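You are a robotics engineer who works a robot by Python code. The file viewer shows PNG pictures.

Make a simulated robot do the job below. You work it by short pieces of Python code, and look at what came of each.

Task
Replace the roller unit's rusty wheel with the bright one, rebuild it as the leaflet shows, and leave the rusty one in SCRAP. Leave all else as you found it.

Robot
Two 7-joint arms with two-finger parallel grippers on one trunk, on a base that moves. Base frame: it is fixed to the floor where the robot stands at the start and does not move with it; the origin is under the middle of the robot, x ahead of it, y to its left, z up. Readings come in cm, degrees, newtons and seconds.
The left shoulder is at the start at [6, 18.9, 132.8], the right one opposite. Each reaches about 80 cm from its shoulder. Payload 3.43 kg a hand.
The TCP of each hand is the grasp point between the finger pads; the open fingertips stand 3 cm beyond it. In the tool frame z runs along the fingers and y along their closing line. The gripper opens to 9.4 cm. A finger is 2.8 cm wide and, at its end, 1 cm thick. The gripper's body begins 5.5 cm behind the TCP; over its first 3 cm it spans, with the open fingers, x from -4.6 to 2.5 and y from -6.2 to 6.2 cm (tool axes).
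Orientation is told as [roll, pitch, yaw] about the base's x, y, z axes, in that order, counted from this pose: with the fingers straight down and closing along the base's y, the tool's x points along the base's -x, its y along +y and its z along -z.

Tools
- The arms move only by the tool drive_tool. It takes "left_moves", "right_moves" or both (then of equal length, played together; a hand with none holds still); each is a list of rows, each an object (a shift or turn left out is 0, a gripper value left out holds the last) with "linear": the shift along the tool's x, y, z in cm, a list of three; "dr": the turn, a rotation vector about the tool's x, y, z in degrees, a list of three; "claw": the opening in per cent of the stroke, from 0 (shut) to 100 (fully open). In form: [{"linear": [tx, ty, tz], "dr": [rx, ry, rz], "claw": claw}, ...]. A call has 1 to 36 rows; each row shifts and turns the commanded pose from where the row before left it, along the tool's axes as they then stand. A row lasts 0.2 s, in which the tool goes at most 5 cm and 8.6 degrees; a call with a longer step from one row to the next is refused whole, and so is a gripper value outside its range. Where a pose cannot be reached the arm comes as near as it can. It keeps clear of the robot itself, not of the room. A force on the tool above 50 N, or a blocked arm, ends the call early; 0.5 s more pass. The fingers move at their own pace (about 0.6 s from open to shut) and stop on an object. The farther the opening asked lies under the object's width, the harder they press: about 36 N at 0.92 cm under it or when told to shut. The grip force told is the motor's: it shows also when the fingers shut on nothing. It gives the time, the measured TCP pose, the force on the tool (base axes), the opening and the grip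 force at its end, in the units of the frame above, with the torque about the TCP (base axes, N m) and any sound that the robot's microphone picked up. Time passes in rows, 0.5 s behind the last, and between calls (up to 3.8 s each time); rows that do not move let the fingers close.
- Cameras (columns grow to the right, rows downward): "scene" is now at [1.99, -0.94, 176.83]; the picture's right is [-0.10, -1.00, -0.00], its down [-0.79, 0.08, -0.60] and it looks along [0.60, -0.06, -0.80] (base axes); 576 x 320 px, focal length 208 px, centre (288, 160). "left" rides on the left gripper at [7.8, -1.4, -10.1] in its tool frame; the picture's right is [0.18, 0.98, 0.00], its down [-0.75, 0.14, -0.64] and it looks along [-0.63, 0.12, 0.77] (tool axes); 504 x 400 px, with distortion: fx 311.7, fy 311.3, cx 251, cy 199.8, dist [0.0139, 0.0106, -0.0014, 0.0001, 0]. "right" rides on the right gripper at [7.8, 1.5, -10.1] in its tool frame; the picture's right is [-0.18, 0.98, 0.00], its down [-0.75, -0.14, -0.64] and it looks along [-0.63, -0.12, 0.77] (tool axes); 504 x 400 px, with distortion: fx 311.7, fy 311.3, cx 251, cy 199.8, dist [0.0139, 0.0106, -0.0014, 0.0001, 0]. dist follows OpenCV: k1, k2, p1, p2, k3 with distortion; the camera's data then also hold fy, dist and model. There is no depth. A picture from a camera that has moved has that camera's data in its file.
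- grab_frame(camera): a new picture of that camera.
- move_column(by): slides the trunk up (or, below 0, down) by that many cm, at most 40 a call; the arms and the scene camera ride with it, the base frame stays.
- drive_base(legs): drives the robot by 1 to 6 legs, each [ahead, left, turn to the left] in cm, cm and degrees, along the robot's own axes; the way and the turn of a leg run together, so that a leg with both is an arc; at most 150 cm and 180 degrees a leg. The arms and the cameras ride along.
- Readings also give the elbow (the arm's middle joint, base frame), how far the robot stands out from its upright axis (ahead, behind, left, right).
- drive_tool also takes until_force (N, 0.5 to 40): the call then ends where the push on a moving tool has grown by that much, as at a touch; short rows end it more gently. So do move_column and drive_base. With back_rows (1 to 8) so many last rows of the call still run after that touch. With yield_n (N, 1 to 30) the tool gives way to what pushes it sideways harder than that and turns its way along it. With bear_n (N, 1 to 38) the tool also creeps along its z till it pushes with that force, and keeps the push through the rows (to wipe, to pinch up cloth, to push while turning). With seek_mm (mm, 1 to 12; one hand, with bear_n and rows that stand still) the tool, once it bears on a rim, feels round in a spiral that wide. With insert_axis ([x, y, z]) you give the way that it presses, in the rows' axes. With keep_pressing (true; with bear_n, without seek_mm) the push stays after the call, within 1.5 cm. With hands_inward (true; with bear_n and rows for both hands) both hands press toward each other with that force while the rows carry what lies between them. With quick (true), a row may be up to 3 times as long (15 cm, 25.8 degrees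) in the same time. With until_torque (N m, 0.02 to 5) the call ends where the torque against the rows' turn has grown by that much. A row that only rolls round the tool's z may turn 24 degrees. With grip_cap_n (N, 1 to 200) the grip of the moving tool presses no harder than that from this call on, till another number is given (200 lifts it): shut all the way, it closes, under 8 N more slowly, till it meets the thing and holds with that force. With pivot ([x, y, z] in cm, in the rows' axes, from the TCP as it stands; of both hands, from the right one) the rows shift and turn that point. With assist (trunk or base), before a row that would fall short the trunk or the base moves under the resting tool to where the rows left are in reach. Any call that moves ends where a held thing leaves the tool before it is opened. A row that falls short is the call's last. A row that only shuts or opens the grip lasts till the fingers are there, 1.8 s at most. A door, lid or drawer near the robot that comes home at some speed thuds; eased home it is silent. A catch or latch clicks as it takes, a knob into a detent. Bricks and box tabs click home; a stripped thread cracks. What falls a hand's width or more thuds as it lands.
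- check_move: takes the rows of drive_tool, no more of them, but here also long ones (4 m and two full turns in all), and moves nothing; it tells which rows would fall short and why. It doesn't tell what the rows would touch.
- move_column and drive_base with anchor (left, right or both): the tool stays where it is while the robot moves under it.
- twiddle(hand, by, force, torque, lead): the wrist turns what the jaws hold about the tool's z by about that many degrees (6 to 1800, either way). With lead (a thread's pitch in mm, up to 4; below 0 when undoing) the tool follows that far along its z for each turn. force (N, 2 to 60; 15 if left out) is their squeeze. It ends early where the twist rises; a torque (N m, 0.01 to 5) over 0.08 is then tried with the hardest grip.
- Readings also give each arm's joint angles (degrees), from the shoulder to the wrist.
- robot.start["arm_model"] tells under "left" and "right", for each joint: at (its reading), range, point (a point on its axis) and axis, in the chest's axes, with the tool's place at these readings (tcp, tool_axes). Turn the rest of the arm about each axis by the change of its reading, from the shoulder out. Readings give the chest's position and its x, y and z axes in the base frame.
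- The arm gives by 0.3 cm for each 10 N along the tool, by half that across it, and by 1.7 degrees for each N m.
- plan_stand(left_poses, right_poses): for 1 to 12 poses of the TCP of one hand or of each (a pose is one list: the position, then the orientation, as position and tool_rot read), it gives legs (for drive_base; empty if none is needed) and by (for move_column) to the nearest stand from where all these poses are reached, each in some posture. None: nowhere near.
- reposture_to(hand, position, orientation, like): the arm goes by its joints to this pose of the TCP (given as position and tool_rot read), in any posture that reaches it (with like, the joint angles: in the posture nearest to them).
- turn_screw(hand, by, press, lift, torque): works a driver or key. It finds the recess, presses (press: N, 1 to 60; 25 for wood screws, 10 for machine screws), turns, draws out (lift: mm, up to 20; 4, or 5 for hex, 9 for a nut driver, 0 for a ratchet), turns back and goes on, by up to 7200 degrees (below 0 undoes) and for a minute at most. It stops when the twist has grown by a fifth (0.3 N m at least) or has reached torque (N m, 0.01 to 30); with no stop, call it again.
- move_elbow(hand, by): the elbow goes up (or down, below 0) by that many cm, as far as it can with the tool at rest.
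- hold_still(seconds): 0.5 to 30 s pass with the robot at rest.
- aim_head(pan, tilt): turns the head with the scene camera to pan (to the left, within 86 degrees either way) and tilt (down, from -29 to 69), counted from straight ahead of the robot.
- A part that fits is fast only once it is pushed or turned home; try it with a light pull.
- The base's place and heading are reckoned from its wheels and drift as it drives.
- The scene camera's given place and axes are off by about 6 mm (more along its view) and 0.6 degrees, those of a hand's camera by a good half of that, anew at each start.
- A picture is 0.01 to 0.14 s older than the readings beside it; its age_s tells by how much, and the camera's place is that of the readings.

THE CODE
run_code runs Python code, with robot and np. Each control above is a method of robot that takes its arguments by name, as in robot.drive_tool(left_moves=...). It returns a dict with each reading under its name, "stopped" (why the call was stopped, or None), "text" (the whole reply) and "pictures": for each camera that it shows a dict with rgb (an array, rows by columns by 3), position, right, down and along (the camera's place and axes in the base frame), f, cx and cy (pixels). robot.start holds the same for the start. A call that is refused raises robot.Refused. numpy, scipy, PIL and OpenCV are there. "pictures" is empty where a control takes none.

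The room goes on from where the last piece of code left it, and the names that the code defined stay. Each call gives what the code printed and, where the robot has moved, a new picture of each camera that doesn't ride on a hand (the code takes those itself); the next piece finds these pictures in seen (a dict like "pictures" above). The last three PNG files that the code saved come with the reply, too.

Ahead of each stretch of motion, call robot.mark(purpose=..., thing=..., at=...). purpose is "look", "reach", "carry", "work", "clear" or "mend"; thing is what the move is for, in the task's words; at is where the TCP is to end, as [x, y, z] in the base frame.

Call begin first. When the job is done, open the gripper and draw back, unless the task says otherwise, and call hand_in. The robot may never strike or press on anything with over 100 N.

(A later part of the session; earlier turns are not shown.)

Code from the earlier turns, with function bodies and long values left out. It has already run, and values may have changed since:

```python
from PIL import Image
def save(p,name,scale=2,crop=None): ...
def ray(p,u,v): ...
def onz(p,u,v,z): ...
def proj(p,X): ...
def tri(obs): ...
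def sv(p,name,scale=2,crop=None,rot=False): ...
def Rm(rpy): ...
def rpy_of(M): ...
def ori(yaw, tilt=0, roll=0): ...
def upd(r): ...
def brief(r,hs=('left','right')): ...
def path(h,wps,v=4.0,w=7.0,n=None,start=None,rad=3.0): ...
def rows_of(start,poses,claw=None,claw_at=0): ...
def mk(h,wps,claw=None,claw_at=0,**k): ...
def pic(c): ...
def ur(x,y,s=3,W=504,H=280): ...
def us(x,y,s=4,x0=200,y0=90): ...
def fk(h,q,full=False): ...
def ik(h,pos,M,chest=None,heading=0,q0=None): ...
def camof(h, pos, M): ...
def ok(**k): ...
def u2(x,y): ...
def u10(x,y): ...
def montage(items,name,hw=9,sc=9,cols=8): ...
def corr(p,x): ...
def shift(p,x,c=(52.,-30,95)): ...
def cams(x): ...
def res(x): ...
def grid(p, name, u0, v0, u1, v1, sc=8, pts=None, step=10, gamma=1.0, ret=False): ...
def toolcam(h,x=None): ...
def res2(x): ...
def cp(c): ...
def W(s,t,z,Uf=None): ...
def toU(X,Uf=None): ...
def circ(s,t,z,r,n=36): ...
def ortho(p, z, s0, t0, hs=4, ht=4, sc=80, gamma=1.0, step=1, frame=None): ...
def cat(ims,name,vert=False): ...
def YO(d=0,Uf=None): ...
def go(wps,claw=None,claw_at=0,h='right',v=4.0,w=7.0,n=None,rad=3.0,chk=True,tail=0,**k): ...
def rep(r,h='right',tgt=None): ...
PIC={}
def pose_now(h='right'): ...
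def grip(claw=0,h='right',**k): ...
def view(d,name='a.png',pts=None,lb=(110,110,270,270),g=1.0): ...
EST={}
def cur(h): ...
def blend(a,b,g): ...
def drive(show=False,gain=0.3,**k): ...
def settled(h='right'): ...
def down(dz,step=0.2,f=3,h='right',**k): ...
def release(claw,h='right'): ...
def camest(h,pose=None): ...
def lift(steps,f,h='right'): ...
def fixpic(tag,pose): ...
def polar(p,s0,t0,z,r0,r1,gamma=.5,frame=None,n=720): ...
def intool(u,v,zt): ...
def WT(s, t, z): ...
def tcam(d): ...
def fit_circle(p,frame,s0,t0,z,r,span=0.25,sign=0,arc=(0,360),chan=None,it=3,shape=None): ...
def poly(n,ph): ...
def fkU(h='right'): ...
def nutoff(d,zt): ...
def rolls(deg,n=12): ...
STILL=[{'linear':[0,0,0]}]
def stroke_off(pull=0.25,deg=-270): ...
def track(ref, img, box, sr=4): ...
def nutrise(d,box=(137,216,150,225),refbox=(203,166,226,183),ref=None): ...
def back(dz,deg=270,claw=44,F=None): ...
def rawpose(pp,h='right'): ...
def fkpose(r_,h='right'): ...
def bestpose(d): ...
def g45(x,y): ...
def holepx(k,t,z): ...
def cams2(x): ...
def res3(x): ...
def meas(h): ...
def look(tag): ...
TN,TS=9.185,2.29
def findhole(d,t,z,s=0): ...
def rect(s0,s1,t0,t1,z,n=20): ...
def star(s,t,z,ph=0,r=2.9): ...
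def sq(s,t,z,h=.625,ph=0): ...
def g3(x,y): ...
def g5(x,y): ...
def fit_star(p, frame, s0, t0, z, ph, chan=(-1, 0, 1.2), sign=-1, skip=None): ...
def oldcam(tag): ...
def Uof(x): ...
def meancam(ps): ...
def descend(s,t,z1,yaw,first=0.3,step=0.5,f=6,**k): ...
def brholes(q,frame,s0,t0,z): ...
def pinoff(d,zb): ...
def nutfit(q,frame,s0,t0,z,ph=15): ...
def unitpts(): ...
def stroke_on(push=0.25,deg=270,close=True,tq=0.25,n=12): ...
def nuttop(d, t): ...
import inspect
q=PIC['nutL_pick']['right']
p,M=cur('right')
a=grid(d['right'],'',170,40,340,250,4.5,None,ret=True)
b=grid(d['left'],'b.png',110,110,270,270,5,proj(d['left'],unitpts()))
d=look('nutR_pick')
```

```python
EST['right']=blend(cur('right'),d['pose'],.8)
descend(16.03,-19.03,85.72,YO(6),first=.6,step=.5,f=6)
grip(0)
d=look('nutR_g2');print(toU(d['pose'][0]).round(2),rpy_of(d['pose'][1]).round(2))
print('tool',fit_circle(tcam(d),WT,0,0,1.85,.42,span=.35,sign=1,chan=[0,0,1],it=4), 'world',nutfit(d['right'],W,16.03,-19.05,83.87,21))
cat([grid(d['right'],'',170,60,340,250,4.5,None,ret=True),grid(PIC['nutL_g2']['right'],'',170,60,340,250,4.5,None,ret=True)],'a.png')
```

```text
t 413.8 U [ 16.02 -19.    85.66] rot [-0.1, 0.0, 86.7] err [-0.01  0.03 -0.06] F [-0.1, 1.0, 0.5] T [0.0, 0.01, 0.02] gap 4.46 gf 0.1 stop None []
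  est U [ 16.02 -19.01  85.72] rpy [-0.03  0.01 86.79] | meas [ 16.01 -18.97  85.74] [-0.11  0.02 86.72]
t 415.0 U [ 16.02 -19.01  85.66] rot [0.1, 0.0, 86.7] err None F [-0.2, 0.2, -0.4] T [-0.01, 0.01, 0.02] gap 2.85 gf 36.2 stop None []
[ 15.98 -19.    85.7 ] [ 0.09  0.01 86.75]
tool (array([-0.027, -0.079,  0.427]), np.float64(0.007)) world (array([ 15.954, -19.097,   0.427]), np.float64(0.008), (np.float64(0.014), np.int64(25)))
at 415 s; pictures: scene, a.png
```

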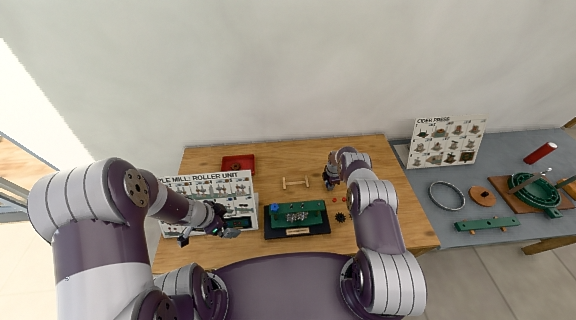

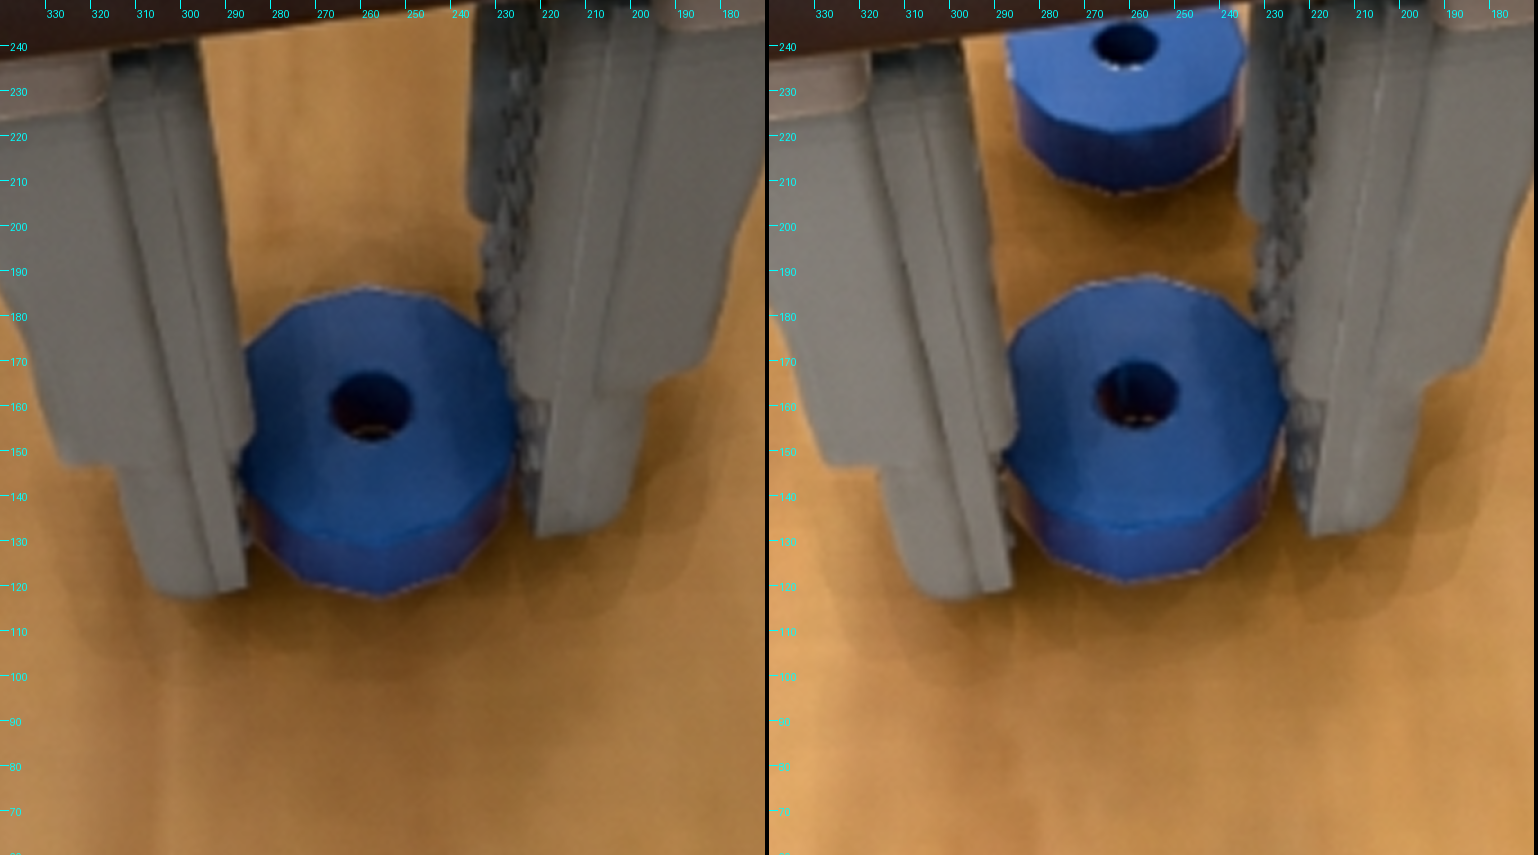

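```python
robot.mark(purpose='carry',thing='right blue nut',at=W(0,-TN,100.77).tolist())
p,M=cur('right')
go([(W(16.0,-19.0,97),YO(20)),(W(6,-13,104.3),YO(55)),(W(-0.04,-TN,104.3),YO(73)),(W(-0.04,-TN,102.3),YO(75))],v=4.0,rad=3)
d=look('nutR_over');print(toU(d['pose'][0]).round(2),rpy_of(d['pose'][1]).round(2),d['r']['right_joint angles'],d['r']["right joints allow a turn about the tool's z of"])
print('tool',fit_circle(tcam(d),WT,0,0,1.85,.42,span=.35,sign=1,chan=[0,0,1],it=4))
view(d,'a.png',unitpts())
```

```text
t 418.1 U [ -0.05  -9.   102.47] rot [0.0, -0.1, 155.8] err [-0.01  0.19  0.17] F [-0.4, 0.8, 0.2] T [0.0, 0.01, -0.01] gap 2.85 gf 35.7 stop None []
[ -0.03  -9.05 102.51] [ -0.01  -0.06 155.85] [-4.4, 28.1, 43.7, 96.1, 0.1, 12.0, -160.4] [330.0, -10.0]
tool (array([-0.026, -0.07 ,  0.442]), np.float64(0.011))
at 418 s; pictures: scene, a.png
```

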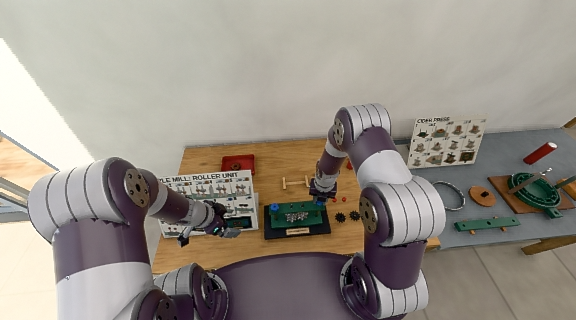

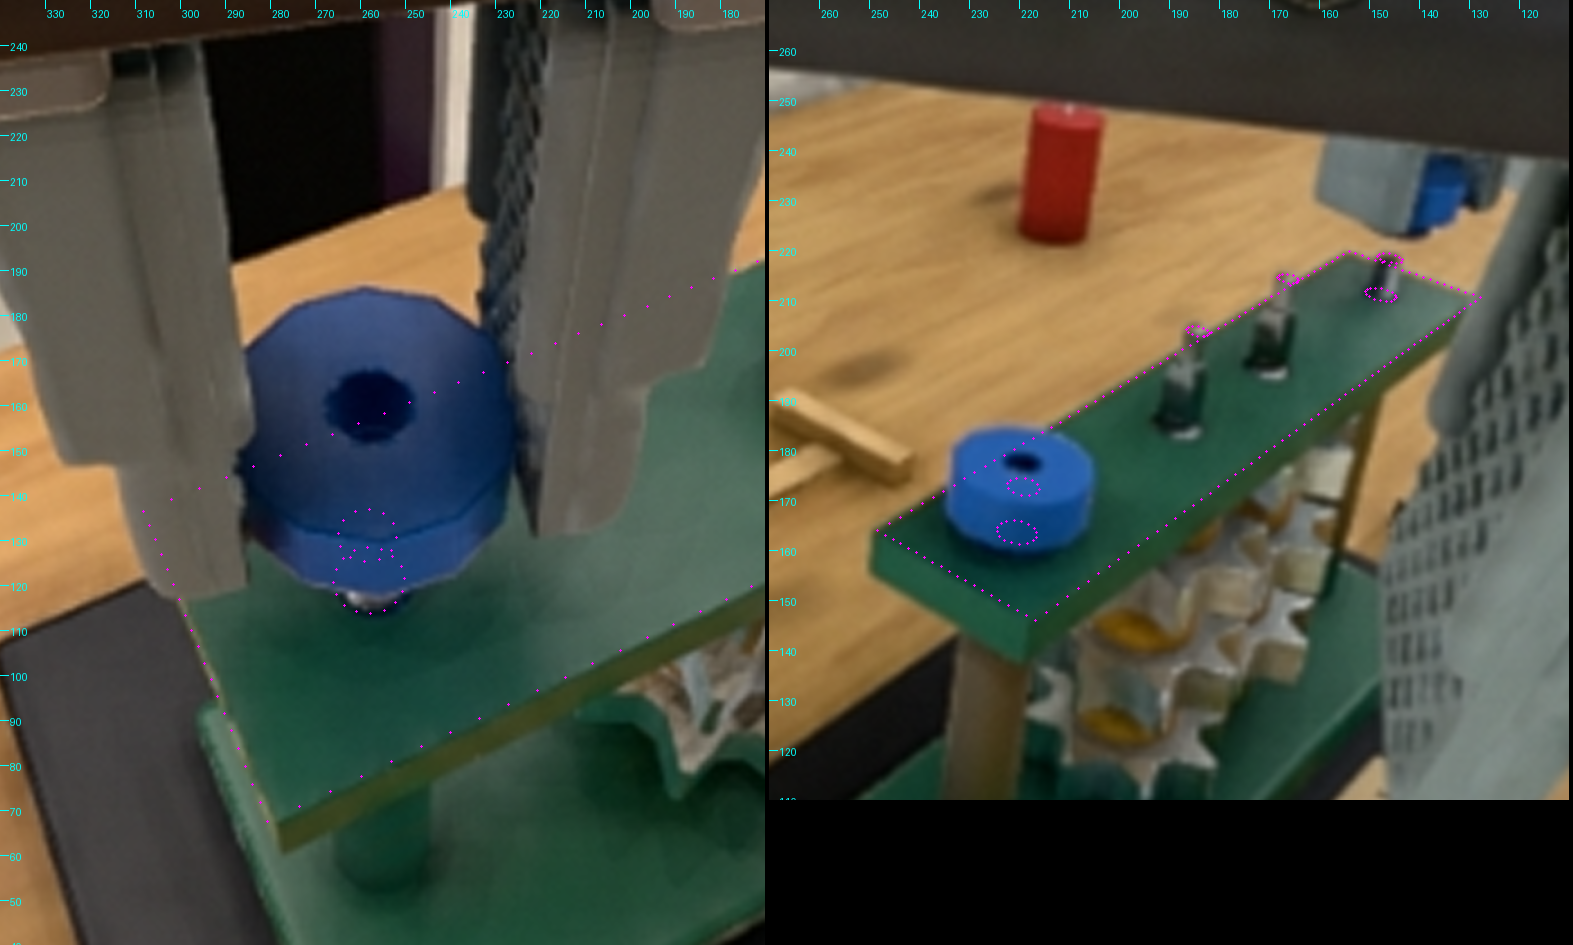

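```python
EST['right']=blend(cur('right'),d['pose'],.8)
descend(-0.05,-TN+0.02,100.2,YO(75),first=.25,step=.17,f=5)
d=look('nutR_on');print(toU(d['pose'][0]).round(2),rpy_of(d['pose'][1]).round(2))
print('tool',fit_circle(tcam(d),WT,0,0,1.85,.42,span=.35,sign=1,chan=[0,0,1],it=4),nuttop(d,-TN))
view(d,'a.png',unitpts())
```

```text
t 420.8 U [ -0.05  -9.08 100.77] rot [0.0, 0.0, 155.8] err [-0.    0.09  0.57] F [-0.5, 2.5, -0.9] T [0.02, -0.09, -0.01] gap 2.85 gf 35.4 stop stopped in row 11 (right hand): the force on the tool changed by as much as was asked; the commanded pose now lies on the row's line, as far along as the tool got ["stopped in row 11 (right hand): the force on the tool changed by as much as was asked; the commanded pose now lies on the row's line, as far along as the tool got"]
  est U [ -0.02  -9.12 100.79] rpy [ -0.01   0.04 155.83] | meas [ -0.02  -9.12 100.79] [ -0.01   0.04 155.83]
[ -0.02  -9.12 100.79] [ -0.01   0.04 155.83]
tool (array([-0.026, -0.079,  0.441]), np.float64(0.011)) (np.float64(98.88), array([ 0.051, -9.162,  0.44 ]))
at 421 s; pictures: scene, a.png
```

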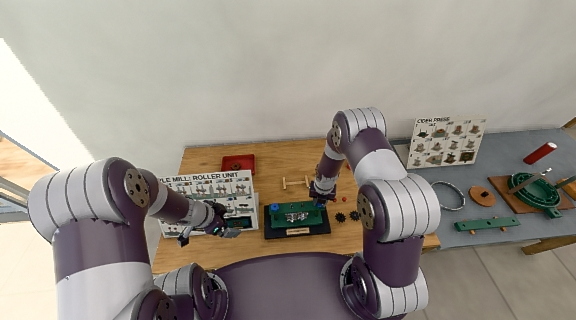

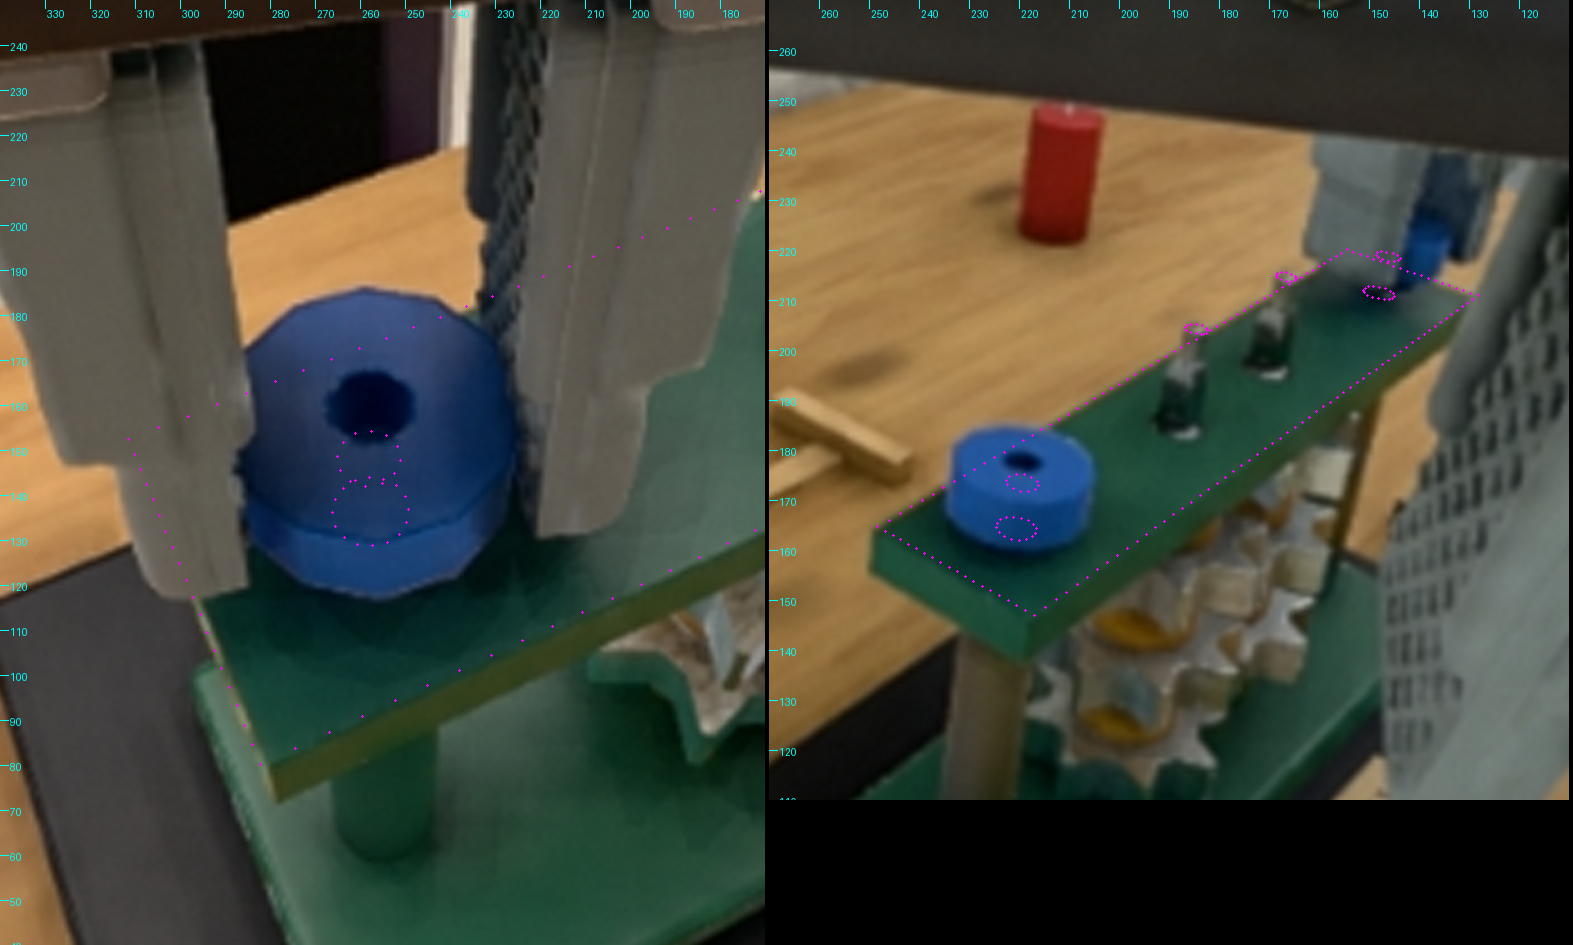

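```python
robot.mark(purpose='work',thing='right blue nut',at=W(0,-TN,100.3).tolist())
r=stroke_on(close=False)
d=look('nutR_o1');print(toU(d['pose'][0]).round(2),rpy_of(d['pose'][1]).round(2),toU(cur('right')[0]).round(2),rpy_of(cur('right')[1]).round(2),r['right_joint angles'])
print('tool',fit_circle(tcam(d),WT,0,0,1.85,.42,span=.35,sign=1,chan=[0,0,1],it=4),nuttop(d,-TN))
for k in ['nutL_o1','nutL_ob0','nutL_ob1','nutL_ob2','nutL_o4','nutL_ob3','nutL_ob4','nutL_o6','nutL_o7','nutL_o8']:
    rr=PIC[k]['r'];print(k,toU(PIC[k]['pose'][0]).round(2),rr['right_tool_rot'],rr.get('right_mean force'),rr['right_torque'],nuttop(PIC[k],TN)[0])
view(d,'a.png',unitpts())
```

```text
t 424.0 U [ -0.04  -9.36 100.77] [0.0, -0.1, -114.6] Fm [0.66, -3.53, 2.85] T [-0.04, 0.01, 0.04] gap 2.85 None []
[ -0.07  -9.32 100.68] [  -0.05   -0.07 -114.54] [ -0.04  -9.18 100.58] [   0.01   -0.01 -114.28] [-4.2, 32.2, 44.0, 93.8, -0.6, 9.9, 110.5]
tool (array([-0.018, -0.069,  0.448]), np.float64(0.011)) (np.float64(98.96), array([-0.04 , -9.259,  0.449]))
nutL_o1 [  0.06   9.25 100.66] [-0.1, 0.0, -114.2] [1.46, 5.73, 1.76] [0.16, 0.24, -0.02] 98.75
nutL_ob0 [  0.04   9.16 100.72] [0.0, 0.2, 156.1] None [0.01, 0.04, -0.01] 98.71
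nutL_ob1 [  0.04   9.21 100.67] [0.2, -0.1, 155.8] None [-0.03, -0.01, -0.01] 98.7
nutL_ob2 [ -0.02   9.21 100.58] [-0.1, 0.2, 155.9] None [-0.02, 0.0, -0.01] 98.64
nutL_o4 [  0.01   9.3  100.52] [-0.1, 0.0, -114.2] [-0.77, 0.25, 3.66] [0.02, 0.03, 0.08] 98.42
nutL_ob3 [  0.06   9.3  100.54] [0.0, 0.0, 156.1] None [0.0, 0.01, -0.01] 98.54
nutL_ob4 [  0.05   9.32 100.41] [-0.1, 0.1, 156.2] None [-0.03, 0.0, -0.01] 98.44
nutL_o6 [ -0.05   9.16 100.37] [-0.2, -0.2, 43.6] None [0.0, -0.02, -0.13] 98.37
nutL_o7 [ -0.04   9.18 100.39] [0.0, 0.1, 29.9] None [0.14, 0.06, -0.2] 98.38
nutL_o8 [ -0.02   9.23 100.37] [0.0, 0.2, 18.0] [-0.23, -0.26, 0.43] [-0.42, 0.06, 0.47] 98.39
at 424 s; pictures: scene, a.png
```

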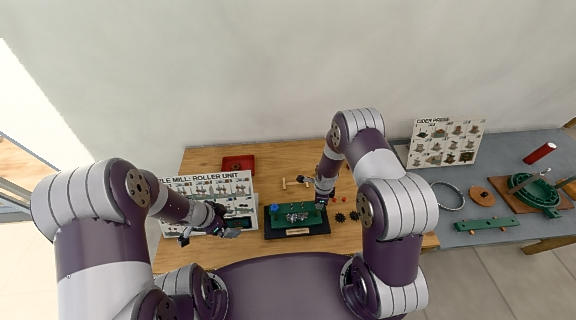

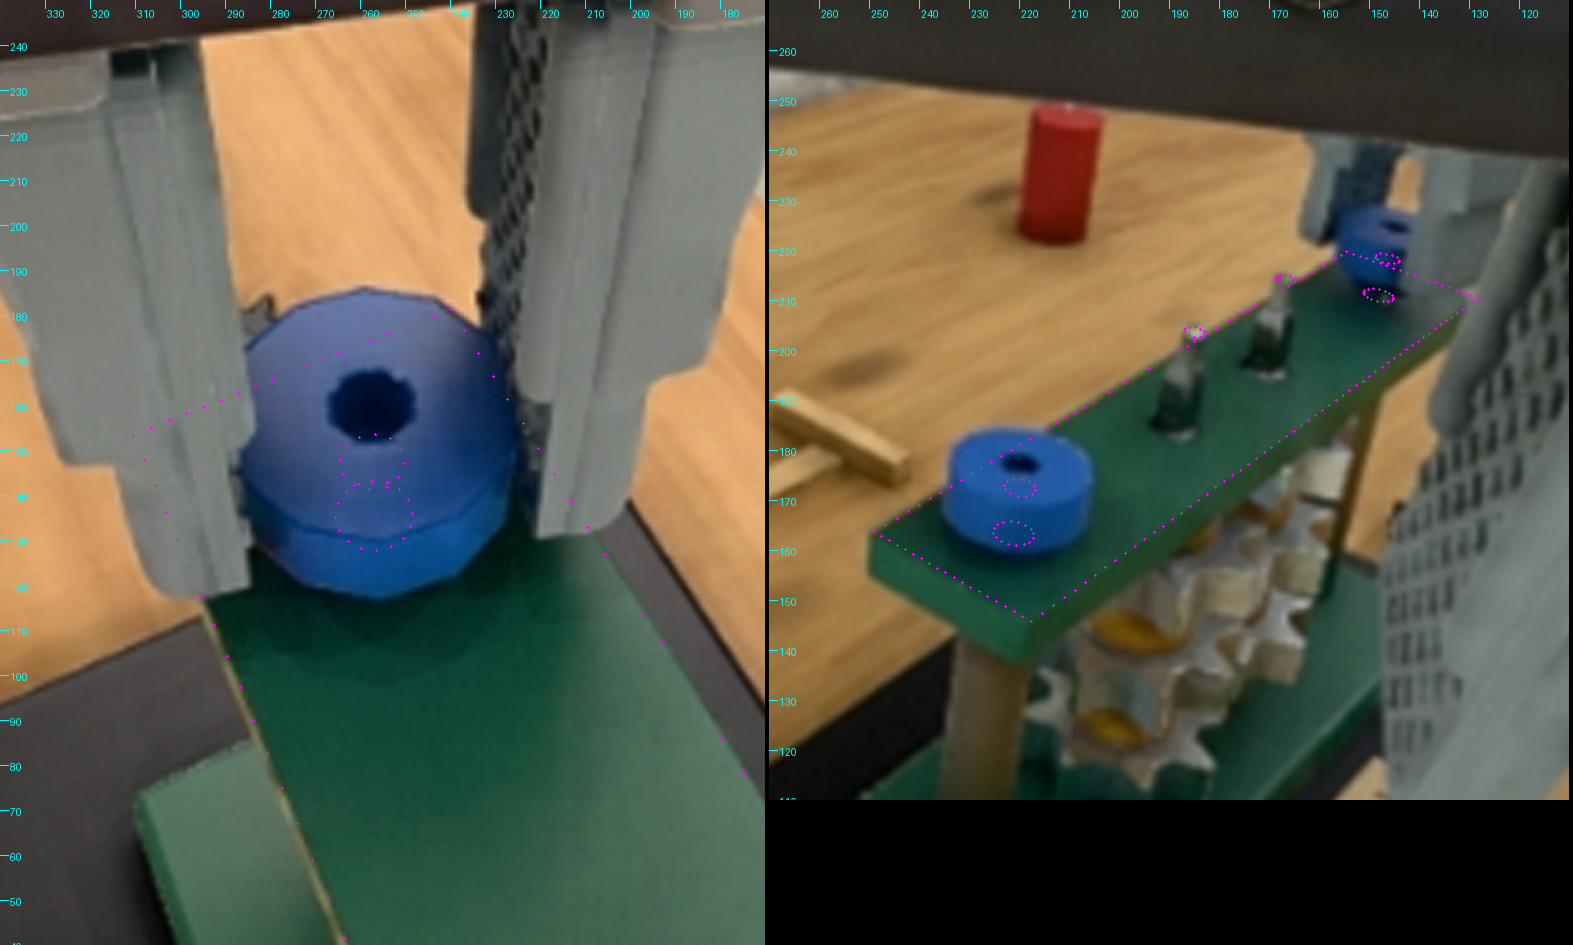

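```python
F=r.get('right_mean force')
rb=back(-(0.25-0.094),deg=-270,F=F);rep(rb)
d=look('nutR_ob0');print(toU(d['pose'][0]).round(2),rpy_of(d['pose'][1]).round(2),nuttop(d,-TN),rb['right_joint angles'])
view(d,'a.png',unitpts())
```

```text
t 428.5 U [ -0.08  -9.25 100.65] rot [0.0, 0.0, 156.1] err None F [-0.4, 0.2, 0.4] T [0.0, 0.01, 0.0] gap 4.14 gf 0.0 stop None []
[ -0.08  -9.29 100.72] [ -0.02  -0.02 156.11] (np.float64(98.81), array([ 0.021, -9.228,  0.434])) [-4.0, 31.7, 44.6, 93.6, -0.1, 10.1, -160.8]
at 428 s; pictures: scene, a.png
```

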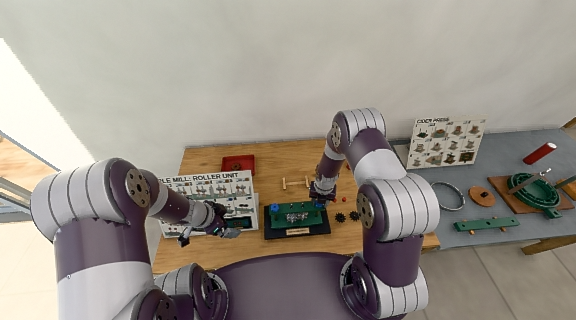

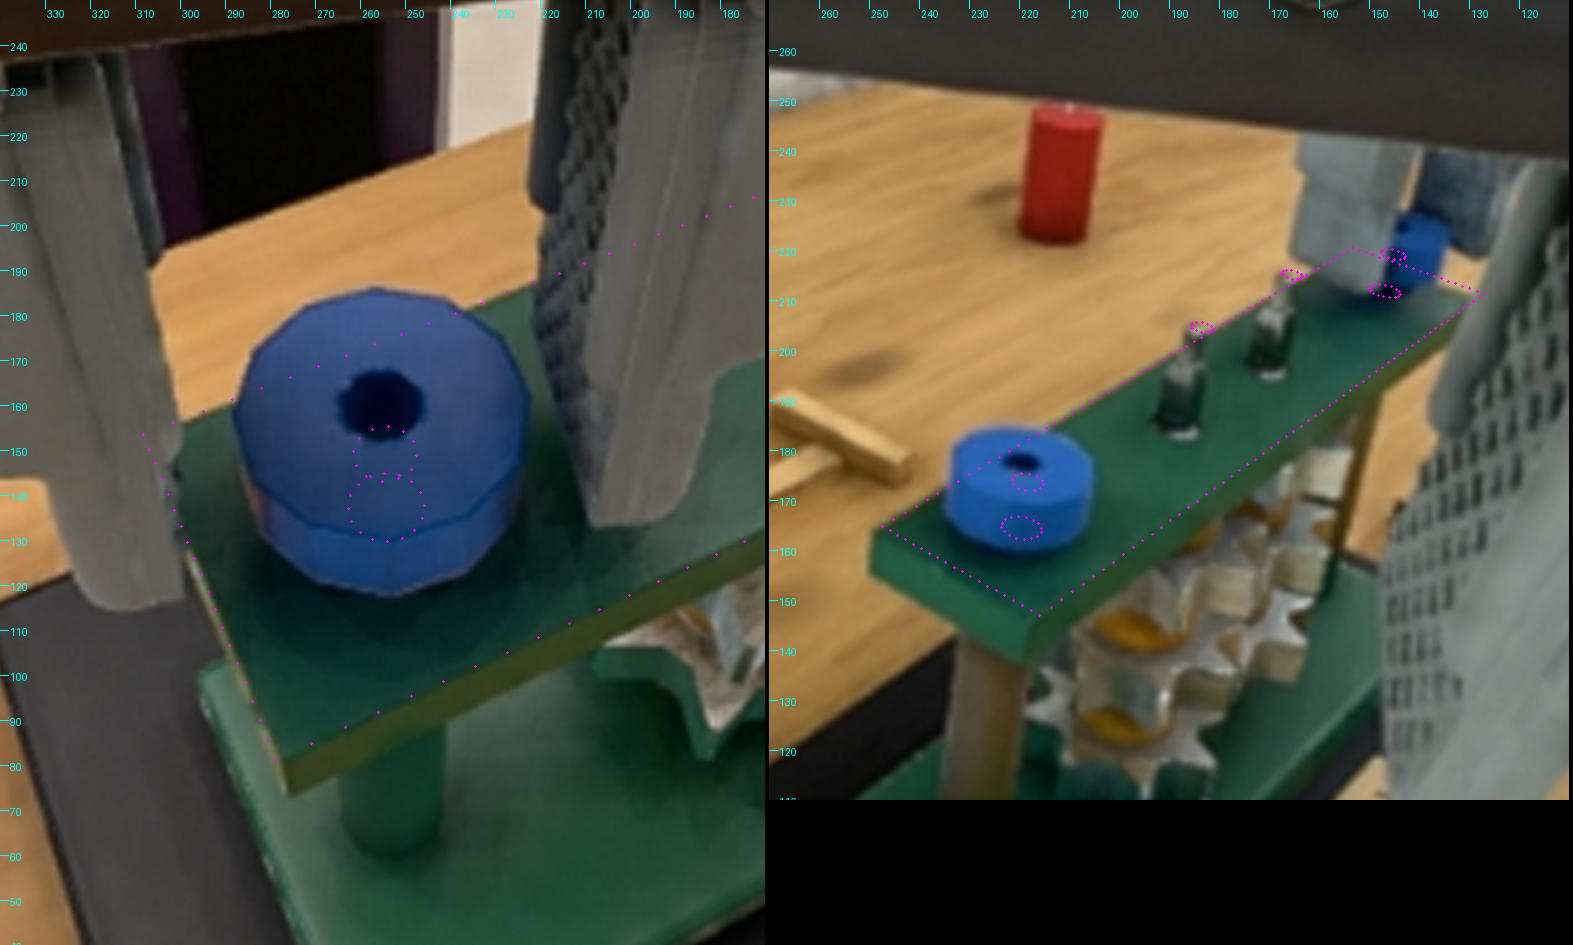

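```python
def stroke2(push=0.25,deg=270,tq=0.25,n=12,dst=(0,0)):
    p,M=cur('right');dw=W(dst[0],dst[1],0)-W(0,0,0);l=M.T@dw+np.array([0,0,push])
    rows=[{'linear':[0,0,0],'claw':0},{'linear':l.tolist()}]+rolls(deg,n)+STILL*2
    r=drive(right_moves=rows,until_torque=tq)
    print('t',r['t'],'U',toU(np.array(r['right_position'])).round(2),r['right_tool_rot'],'Fm',r.get('right_mean force',r['right_ft_force']),'T',r['right_torque'],'gap',r['right_finger_gap'],r['stopped'],[l for l in r['text'].split('\n') if 'heard' in l])
    return r
def cen(d,t,g=.7):
    u=toU(d['pose'][0]);return np.clip(g*np.array([-u[0],t-u[1]]),-.1,.1)
r=stroke2(dst=cen(d,-TN))
if not r['stopped']:
    rb=back(-(0.25-0.094),deg=-270,F=r.get('right_mean force'));rep(rb)
    d=look('nutR_ob1');print(toU(d['pose'][0]).round(2),rpy_of(d['pose'][1]).round(2),nuttop(d,-TN))
    r=stroke2(dst=cen(d,-TN,.5))
if not r['stopped']:
    rb=back(-(0.25-0.094),deg=-270,F=r.get('right_mean force'));rep(rb)
d=look('nutR_ob2');print(toU(d['pose'][0]).round(2),rpy_of(d['pose'][1]).round(2),nuttop(d,-TN))
view(d,'a.png',unitpts())
```

```text
t 432.4 U [  0.04  -9.26 100.65] [-0.1, -0.2, -114.2] Fm [-2.88, -1.38, 8.04] T [0.06, 0.02, 0.01] gap 2.85 None []
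t 436.9 U [ -0.01  -9.29 100.65] rot [-0.1, 0.0, 155.8] err None F [-0.7, -0.2, 0.4] T [0.01, 0.0, -0.03] gap 4.16 gf 0.1 stop None []
[ -0.04  -9.24 100.59] [ -0.16  -0.01 155.81] (np.float64(98.7), array([ 0.003, -9.243,  0.432]))
t 440.6 U [ -0.1   -9.14 100.5 ] [0.0, 0.0, -114.0] Fm [0.66, 0.75, 4.32] T [0.11, 0.26, 0.04] gap 2.86 None []
t 444.3 U [ -0.1   -9.16 100.47] rot [-0.2, 0.0, 155.8] err None F [0.4, -0.2, 0.6] T [0.0, -0.01, 0.0] gap 4.18 gf 0.0 stop None []
[ -0.08  -9.12 100.5 ] [ -0.25   0.02 155.85] (np.float64(98.77), array([-0.062, -9.137,  0.435]))
at 444 s; pictures: scene, a.png
```

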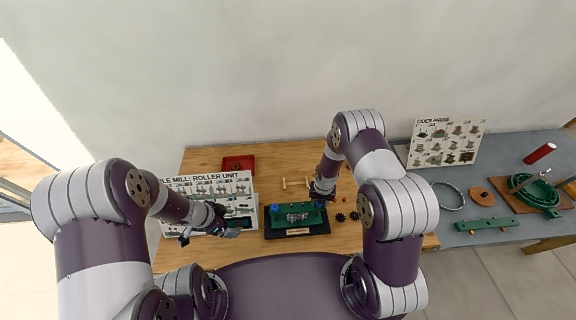

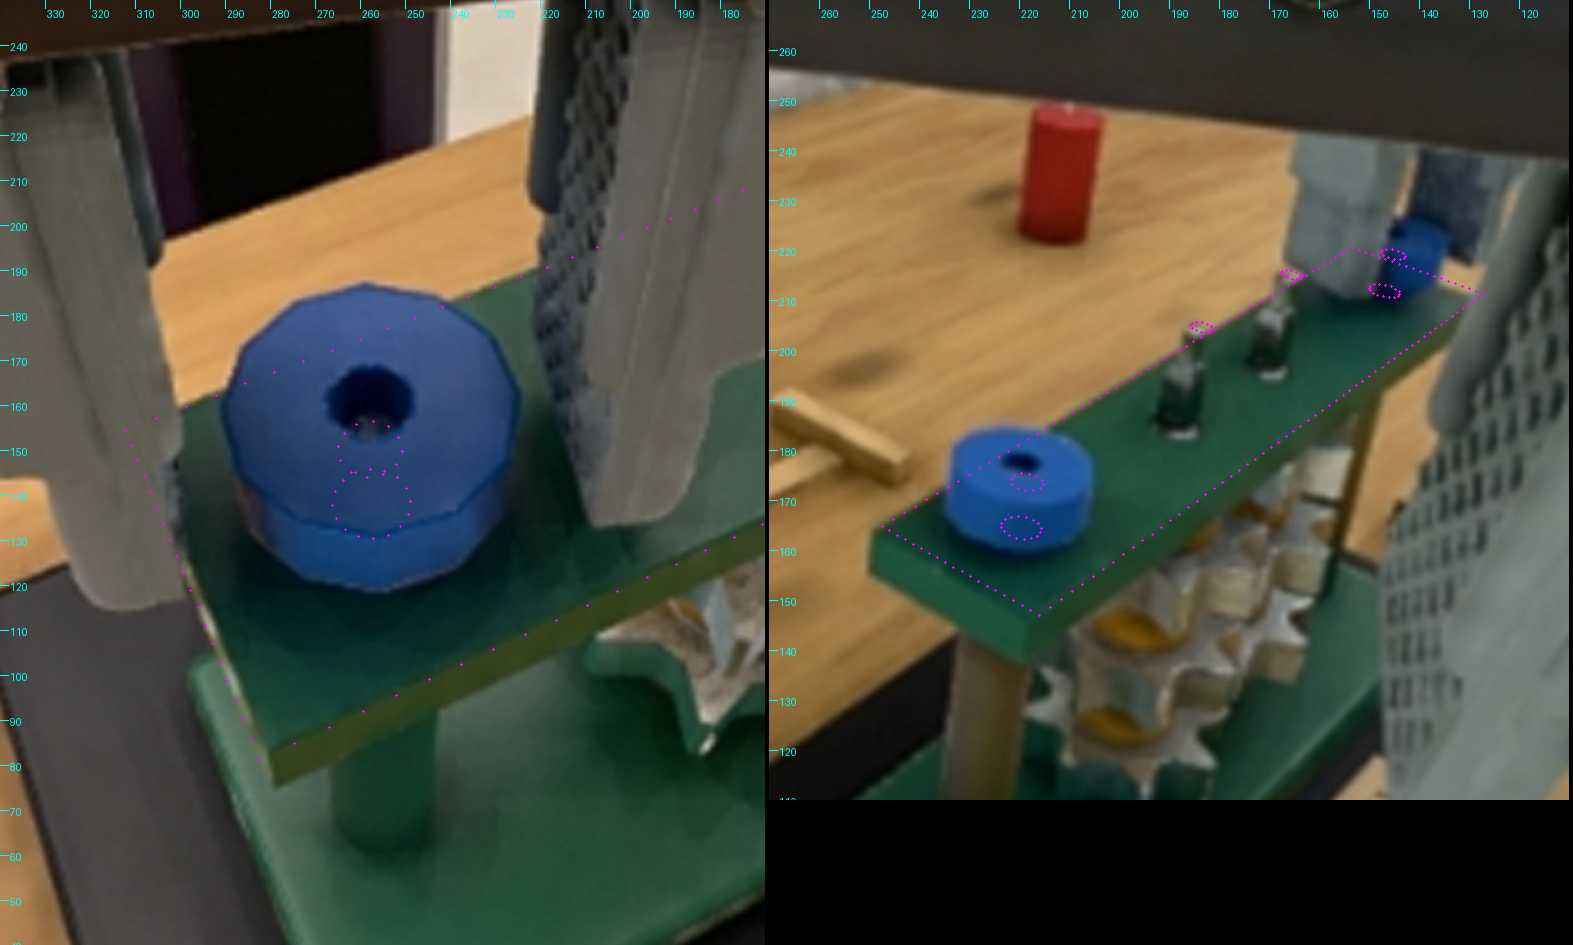

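```python
r=stroke2(push=.22,dst=cen(d,-TN,.5))
if not r['stopped']:
    rb=back(-(0.22-0.094),deg=-270,F=r.get('right_mean force'));rep(rb)
    d=look('nutR_ob3');print(toU(d['pose'][0]).round(2),rpy_of(d['pose'][1]).round(2),nuttop(d,-TN))
    r=stroke2(push=.22,dst=cen(d,-TN,.5))
if not r['stopped']:
    rb=back(-(0.22-0.094),deg=-270,F=r.get('right_mean force'));rep(rb)
d=look('nutR_ob4');print(toU(d['pose'][0]).round(2),rpy_of(d['pose'][1]).round(2),nuttop(d,-TN))
view(d,'a.png',unitpts())
```

```text
t 448.1 U [ -0.03  -9.25 100.42] [0.0, -0.1, -114.4] Fm [-0.62, -0.84, 1.98] T [-0.01, 0.0, 0.03] gap 2.87 None []
t 452.0 U [  0.19  -9.27 100.4 ] rot [0.1, 0.3, 155.8] err None F [0.7, -0.2, 0.4] T [0.01, 0.0, 0.02] gap 4.14 gf 0.1 stop None []
[  0.09  -9.19 100.41] [  0.02   0.27 155.88] (np.float64(98.52), array([ 0.018, -9.204,  0.432]))
t 455.8 U [ -0.06  -9.19 100.39] [-0.1, 0.1, -114.3] Fm [0.19, 1.74, 2.23] T [-0.02, 0.0, -0.02] gap 2.87 None []
t 459.5 U [ -0.07  -9.22 100.35] rot [0.1, -0.1, 155.7] err None F [-0.3, -0.2, -0.6] T [-0.01, -0.01, 0.02] gap 4.17 gf 0.0 stop None []
[  0.01  -9.11 100.39] [  0.12  -0.08 155.79] (np.float64(98.51), array([ 0.01 , -9.205,  0.429]))
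at 460 s; pictures: scene, a.png
```

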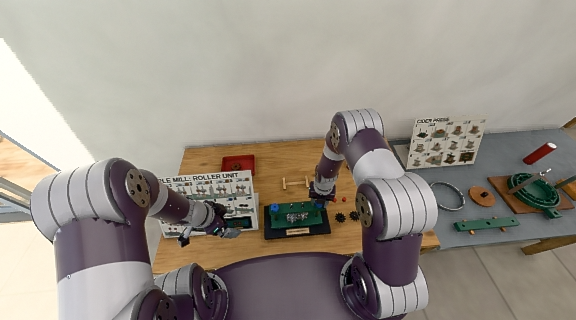

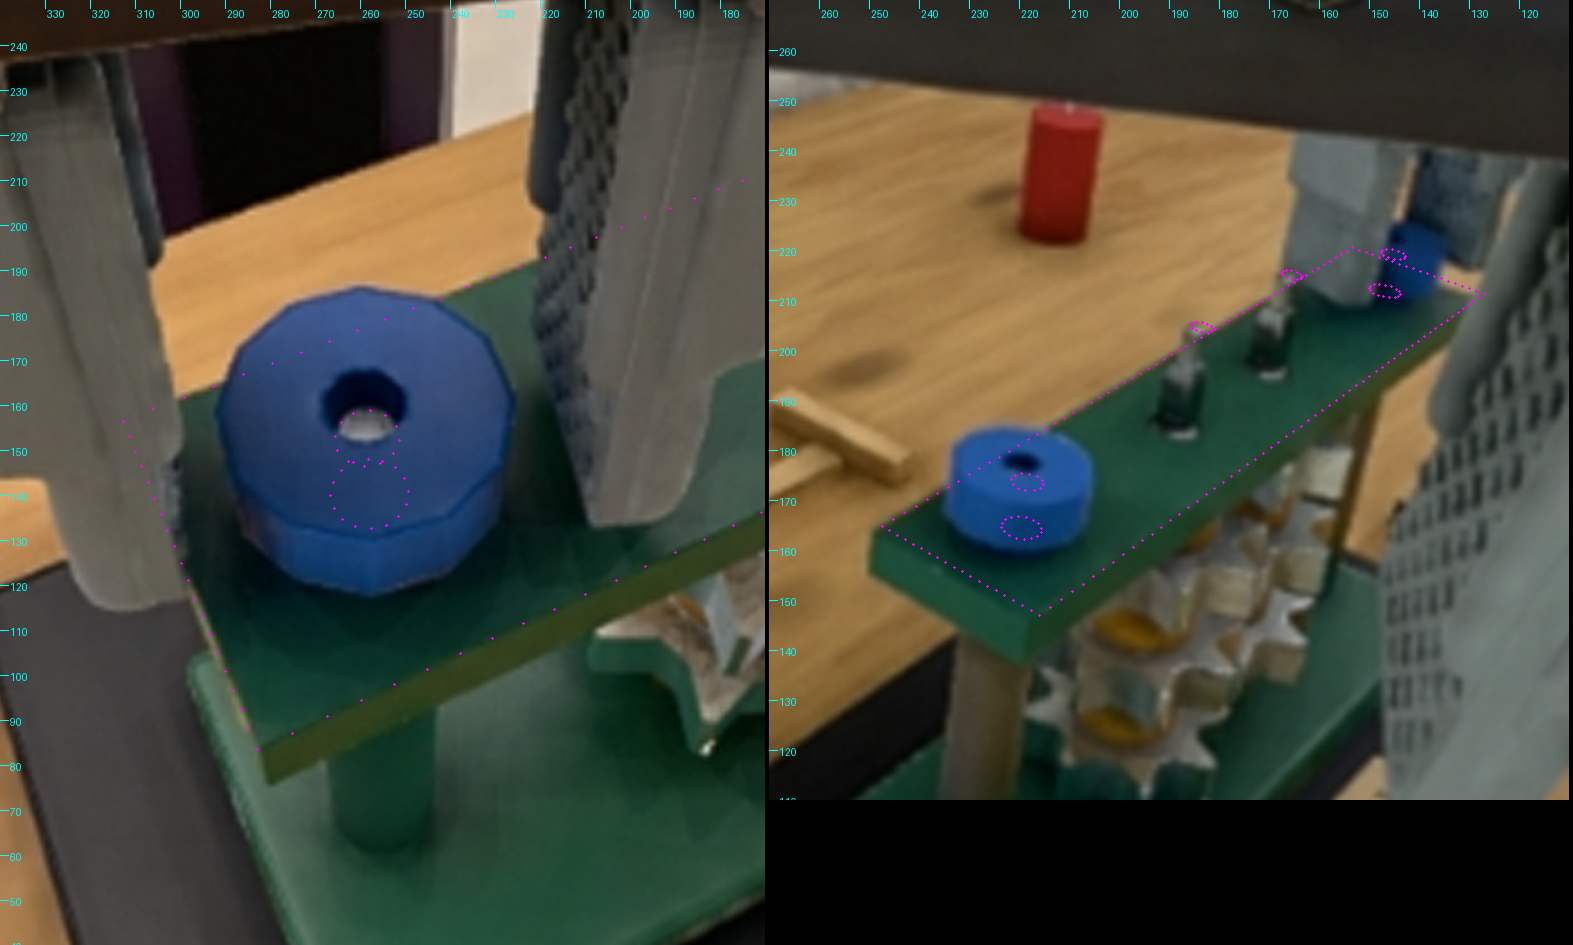

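```python
p,M=cur('right');dst=cen(d,-TN,.5);dw=W(dst[0],dst[1],0)-W(0,0,0);l=M.T@dw+np.array([0,0,.12])
seq=[10,18,18,16,12,9,7,5]+[3.0]*24
rows=[{'linear':[0,0,0],'claw':0},{'linear':l.tolist()}]+[{'dr':[0,0,float(x)]} for x in seq]+STILL*2
print(len(rows),sum(seq))
r=drive(right_moves=rows,until_torque=0.42);rep(r);print(r['text'])
d=look('nutR_o6');print(toU(d['pose'][0]).round(2),rpy_of(d['pose'][1]).round(2),nuttop(d,-TN))
view(d,'a.png',unitpts())
```

```text
36 167.0
t 465.0 U [ -0.09  -9.22 100.43] rot [-0.1, -0.1, 44.5] err None F [-0.5, -0.3, -0.2] T [0.08, -0.21, -0.27] gap 2.87 gf 36.2 stop stopped in row 16 (right hand): the torque grew by the amount asked; the commanded pose is now the measured one ['stopped in row 16 (right hand): the torque grew by the amount asked; the commanded pose is now the measured one']
t: 465.0
left_position: [48.82, -3.42, 109.77]
left_tool_rot: [0.0, -22.2, -66.9]
left_ft_force: [0.4, 0.7, 0.4]
left_torque: [-0.03, 0.0, -0.03]
left_finger_gap: 9.42
left_gripper_force: 0.1
left_joint angles: [16.2, -18.6, 76.3, 106.9, 68.1, 23.2, -139.4]
left_elbow: [35.04, 2.54, 154.18]
right_position: [51.98, -38.9, 100.43]
right_tool_rot: [-0.1, -0.1, 44.5]
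right_ft_force: [-0.5, -0.3, -0.2]
right_torque: [0.08, -0.21, -0.27]
right_finger_gap: 2.87
right_gripper_force: 36.2
right_joint angles: [-4.1, 33.2, 43.4, 94.1, 0.4, 9.1, -49.5]
right_elbow: [44.1, -38.66, 147.2]
right joints allow a turn about the tool's z of: [220.0, -120.0]
trunk travel left (down, up): [-90.7, 8.3]
robot x, y, heading: [16.45, -16.61, -8.6]
stands out: [44.2, 25.2, 29.5, 25.9]
chest position: [16.35, -16.58, 133.52]
chest axes: [[0.9882, -0.1534, -0.0012], [0.1534, 0.9882, 0.0], [0.0012, -0.0002, 1.0]]
head pan, tilt: [-5.6, 52.7]
stopped in row 16 (right hand): the torque grew by the amount asked; the commanded pose is now the measured one
[ -0.06  -9.2  100.39] [-0.07 -0.06 44.5 ] (np.float64(98.39), array([-0.11 , -9.212,  0.426]))
at 465 s; pictures: scene, a.png
```

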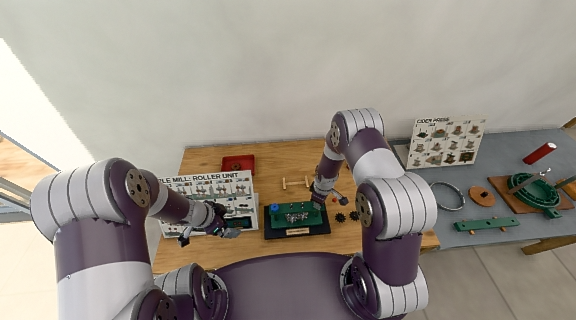

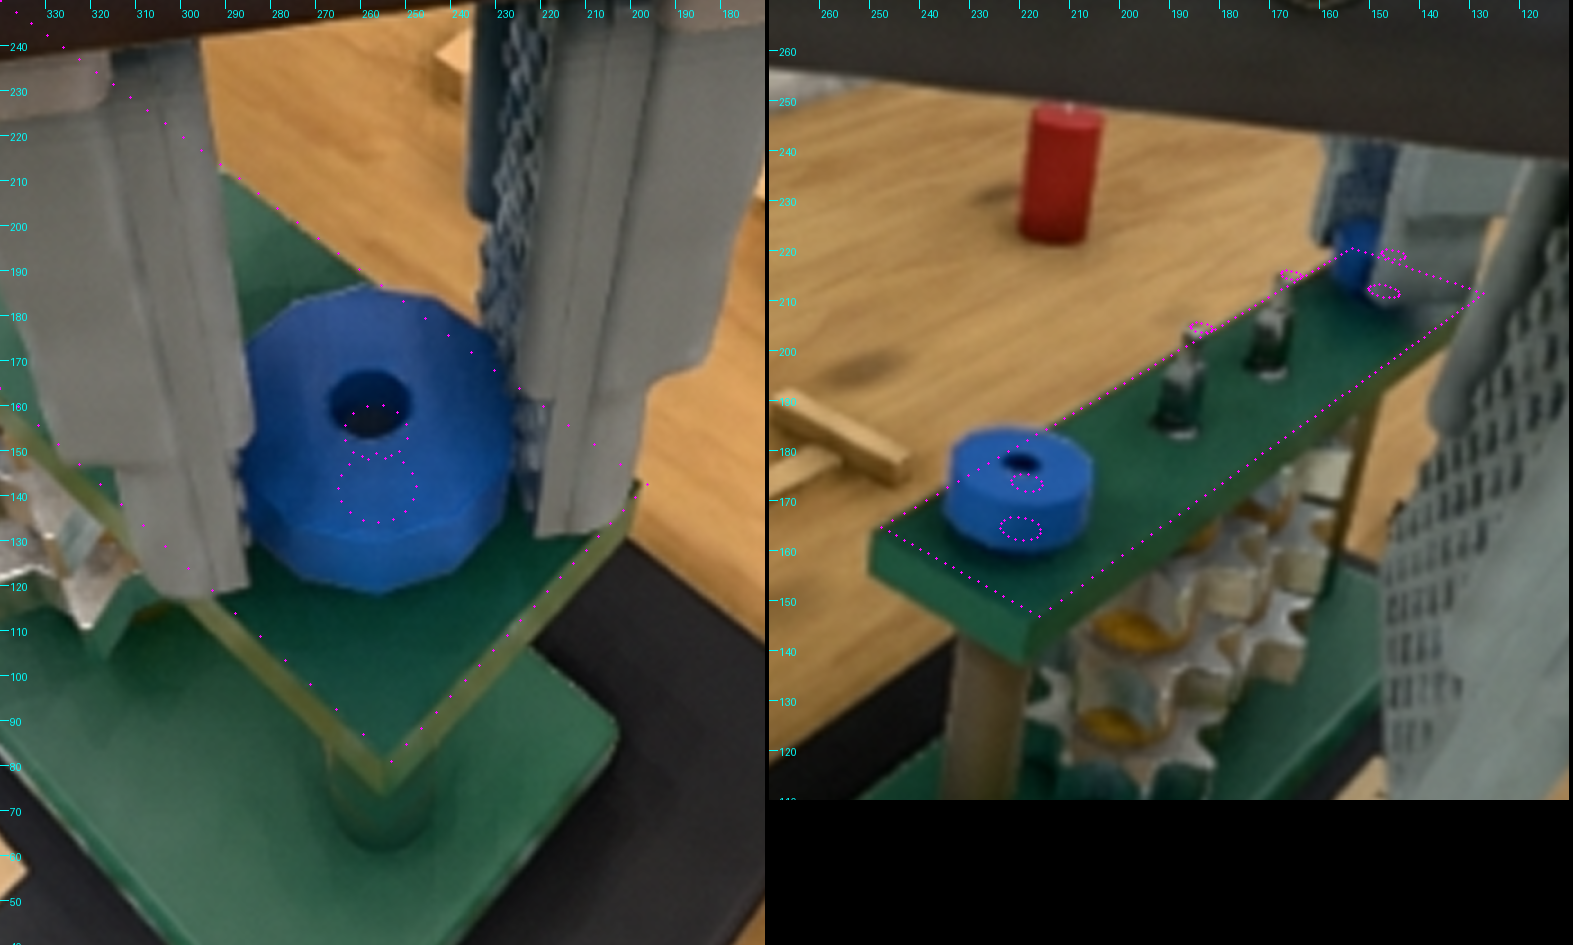

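```python
rows=[{'dr':[0,0,1.5]}]*16+STILL*2
r=drive(right_moves=rows,until_torque=0.95);rep(r);print(r.get('right_mean force'))
d=look('nutR_o7');print(toU(d['pose'][0]).round(2),rpy_of(d['pose'][1]).round(2),nuttop(d,-TN))
cat([grid(PIC['nutR_o6']['right'],'',170,60,340,250,4.5,None,ret=True),grid(d['right'],'',170,60,340,250,4.5,proj(d['right'],unitpts()),ret=True)],'a.png')
```

```text
t 470.2 U [ -0.09  -9.21 100.43] rot [-0.2, 0.1, 22.4] err None F [0.6, 3.2, 0.6] T [0.05, -0.01, 0.7] gap 2.88 gf 36.3 stop None []
[1.51, 1.38, 0.23]
[ -0.09  -9.18 100.36] [-0.21  0.09 22.45] (np.float64(98.32), array([-0.135, -9.185,  0.425]))
at 470 s; pictures: scene, a.png
```

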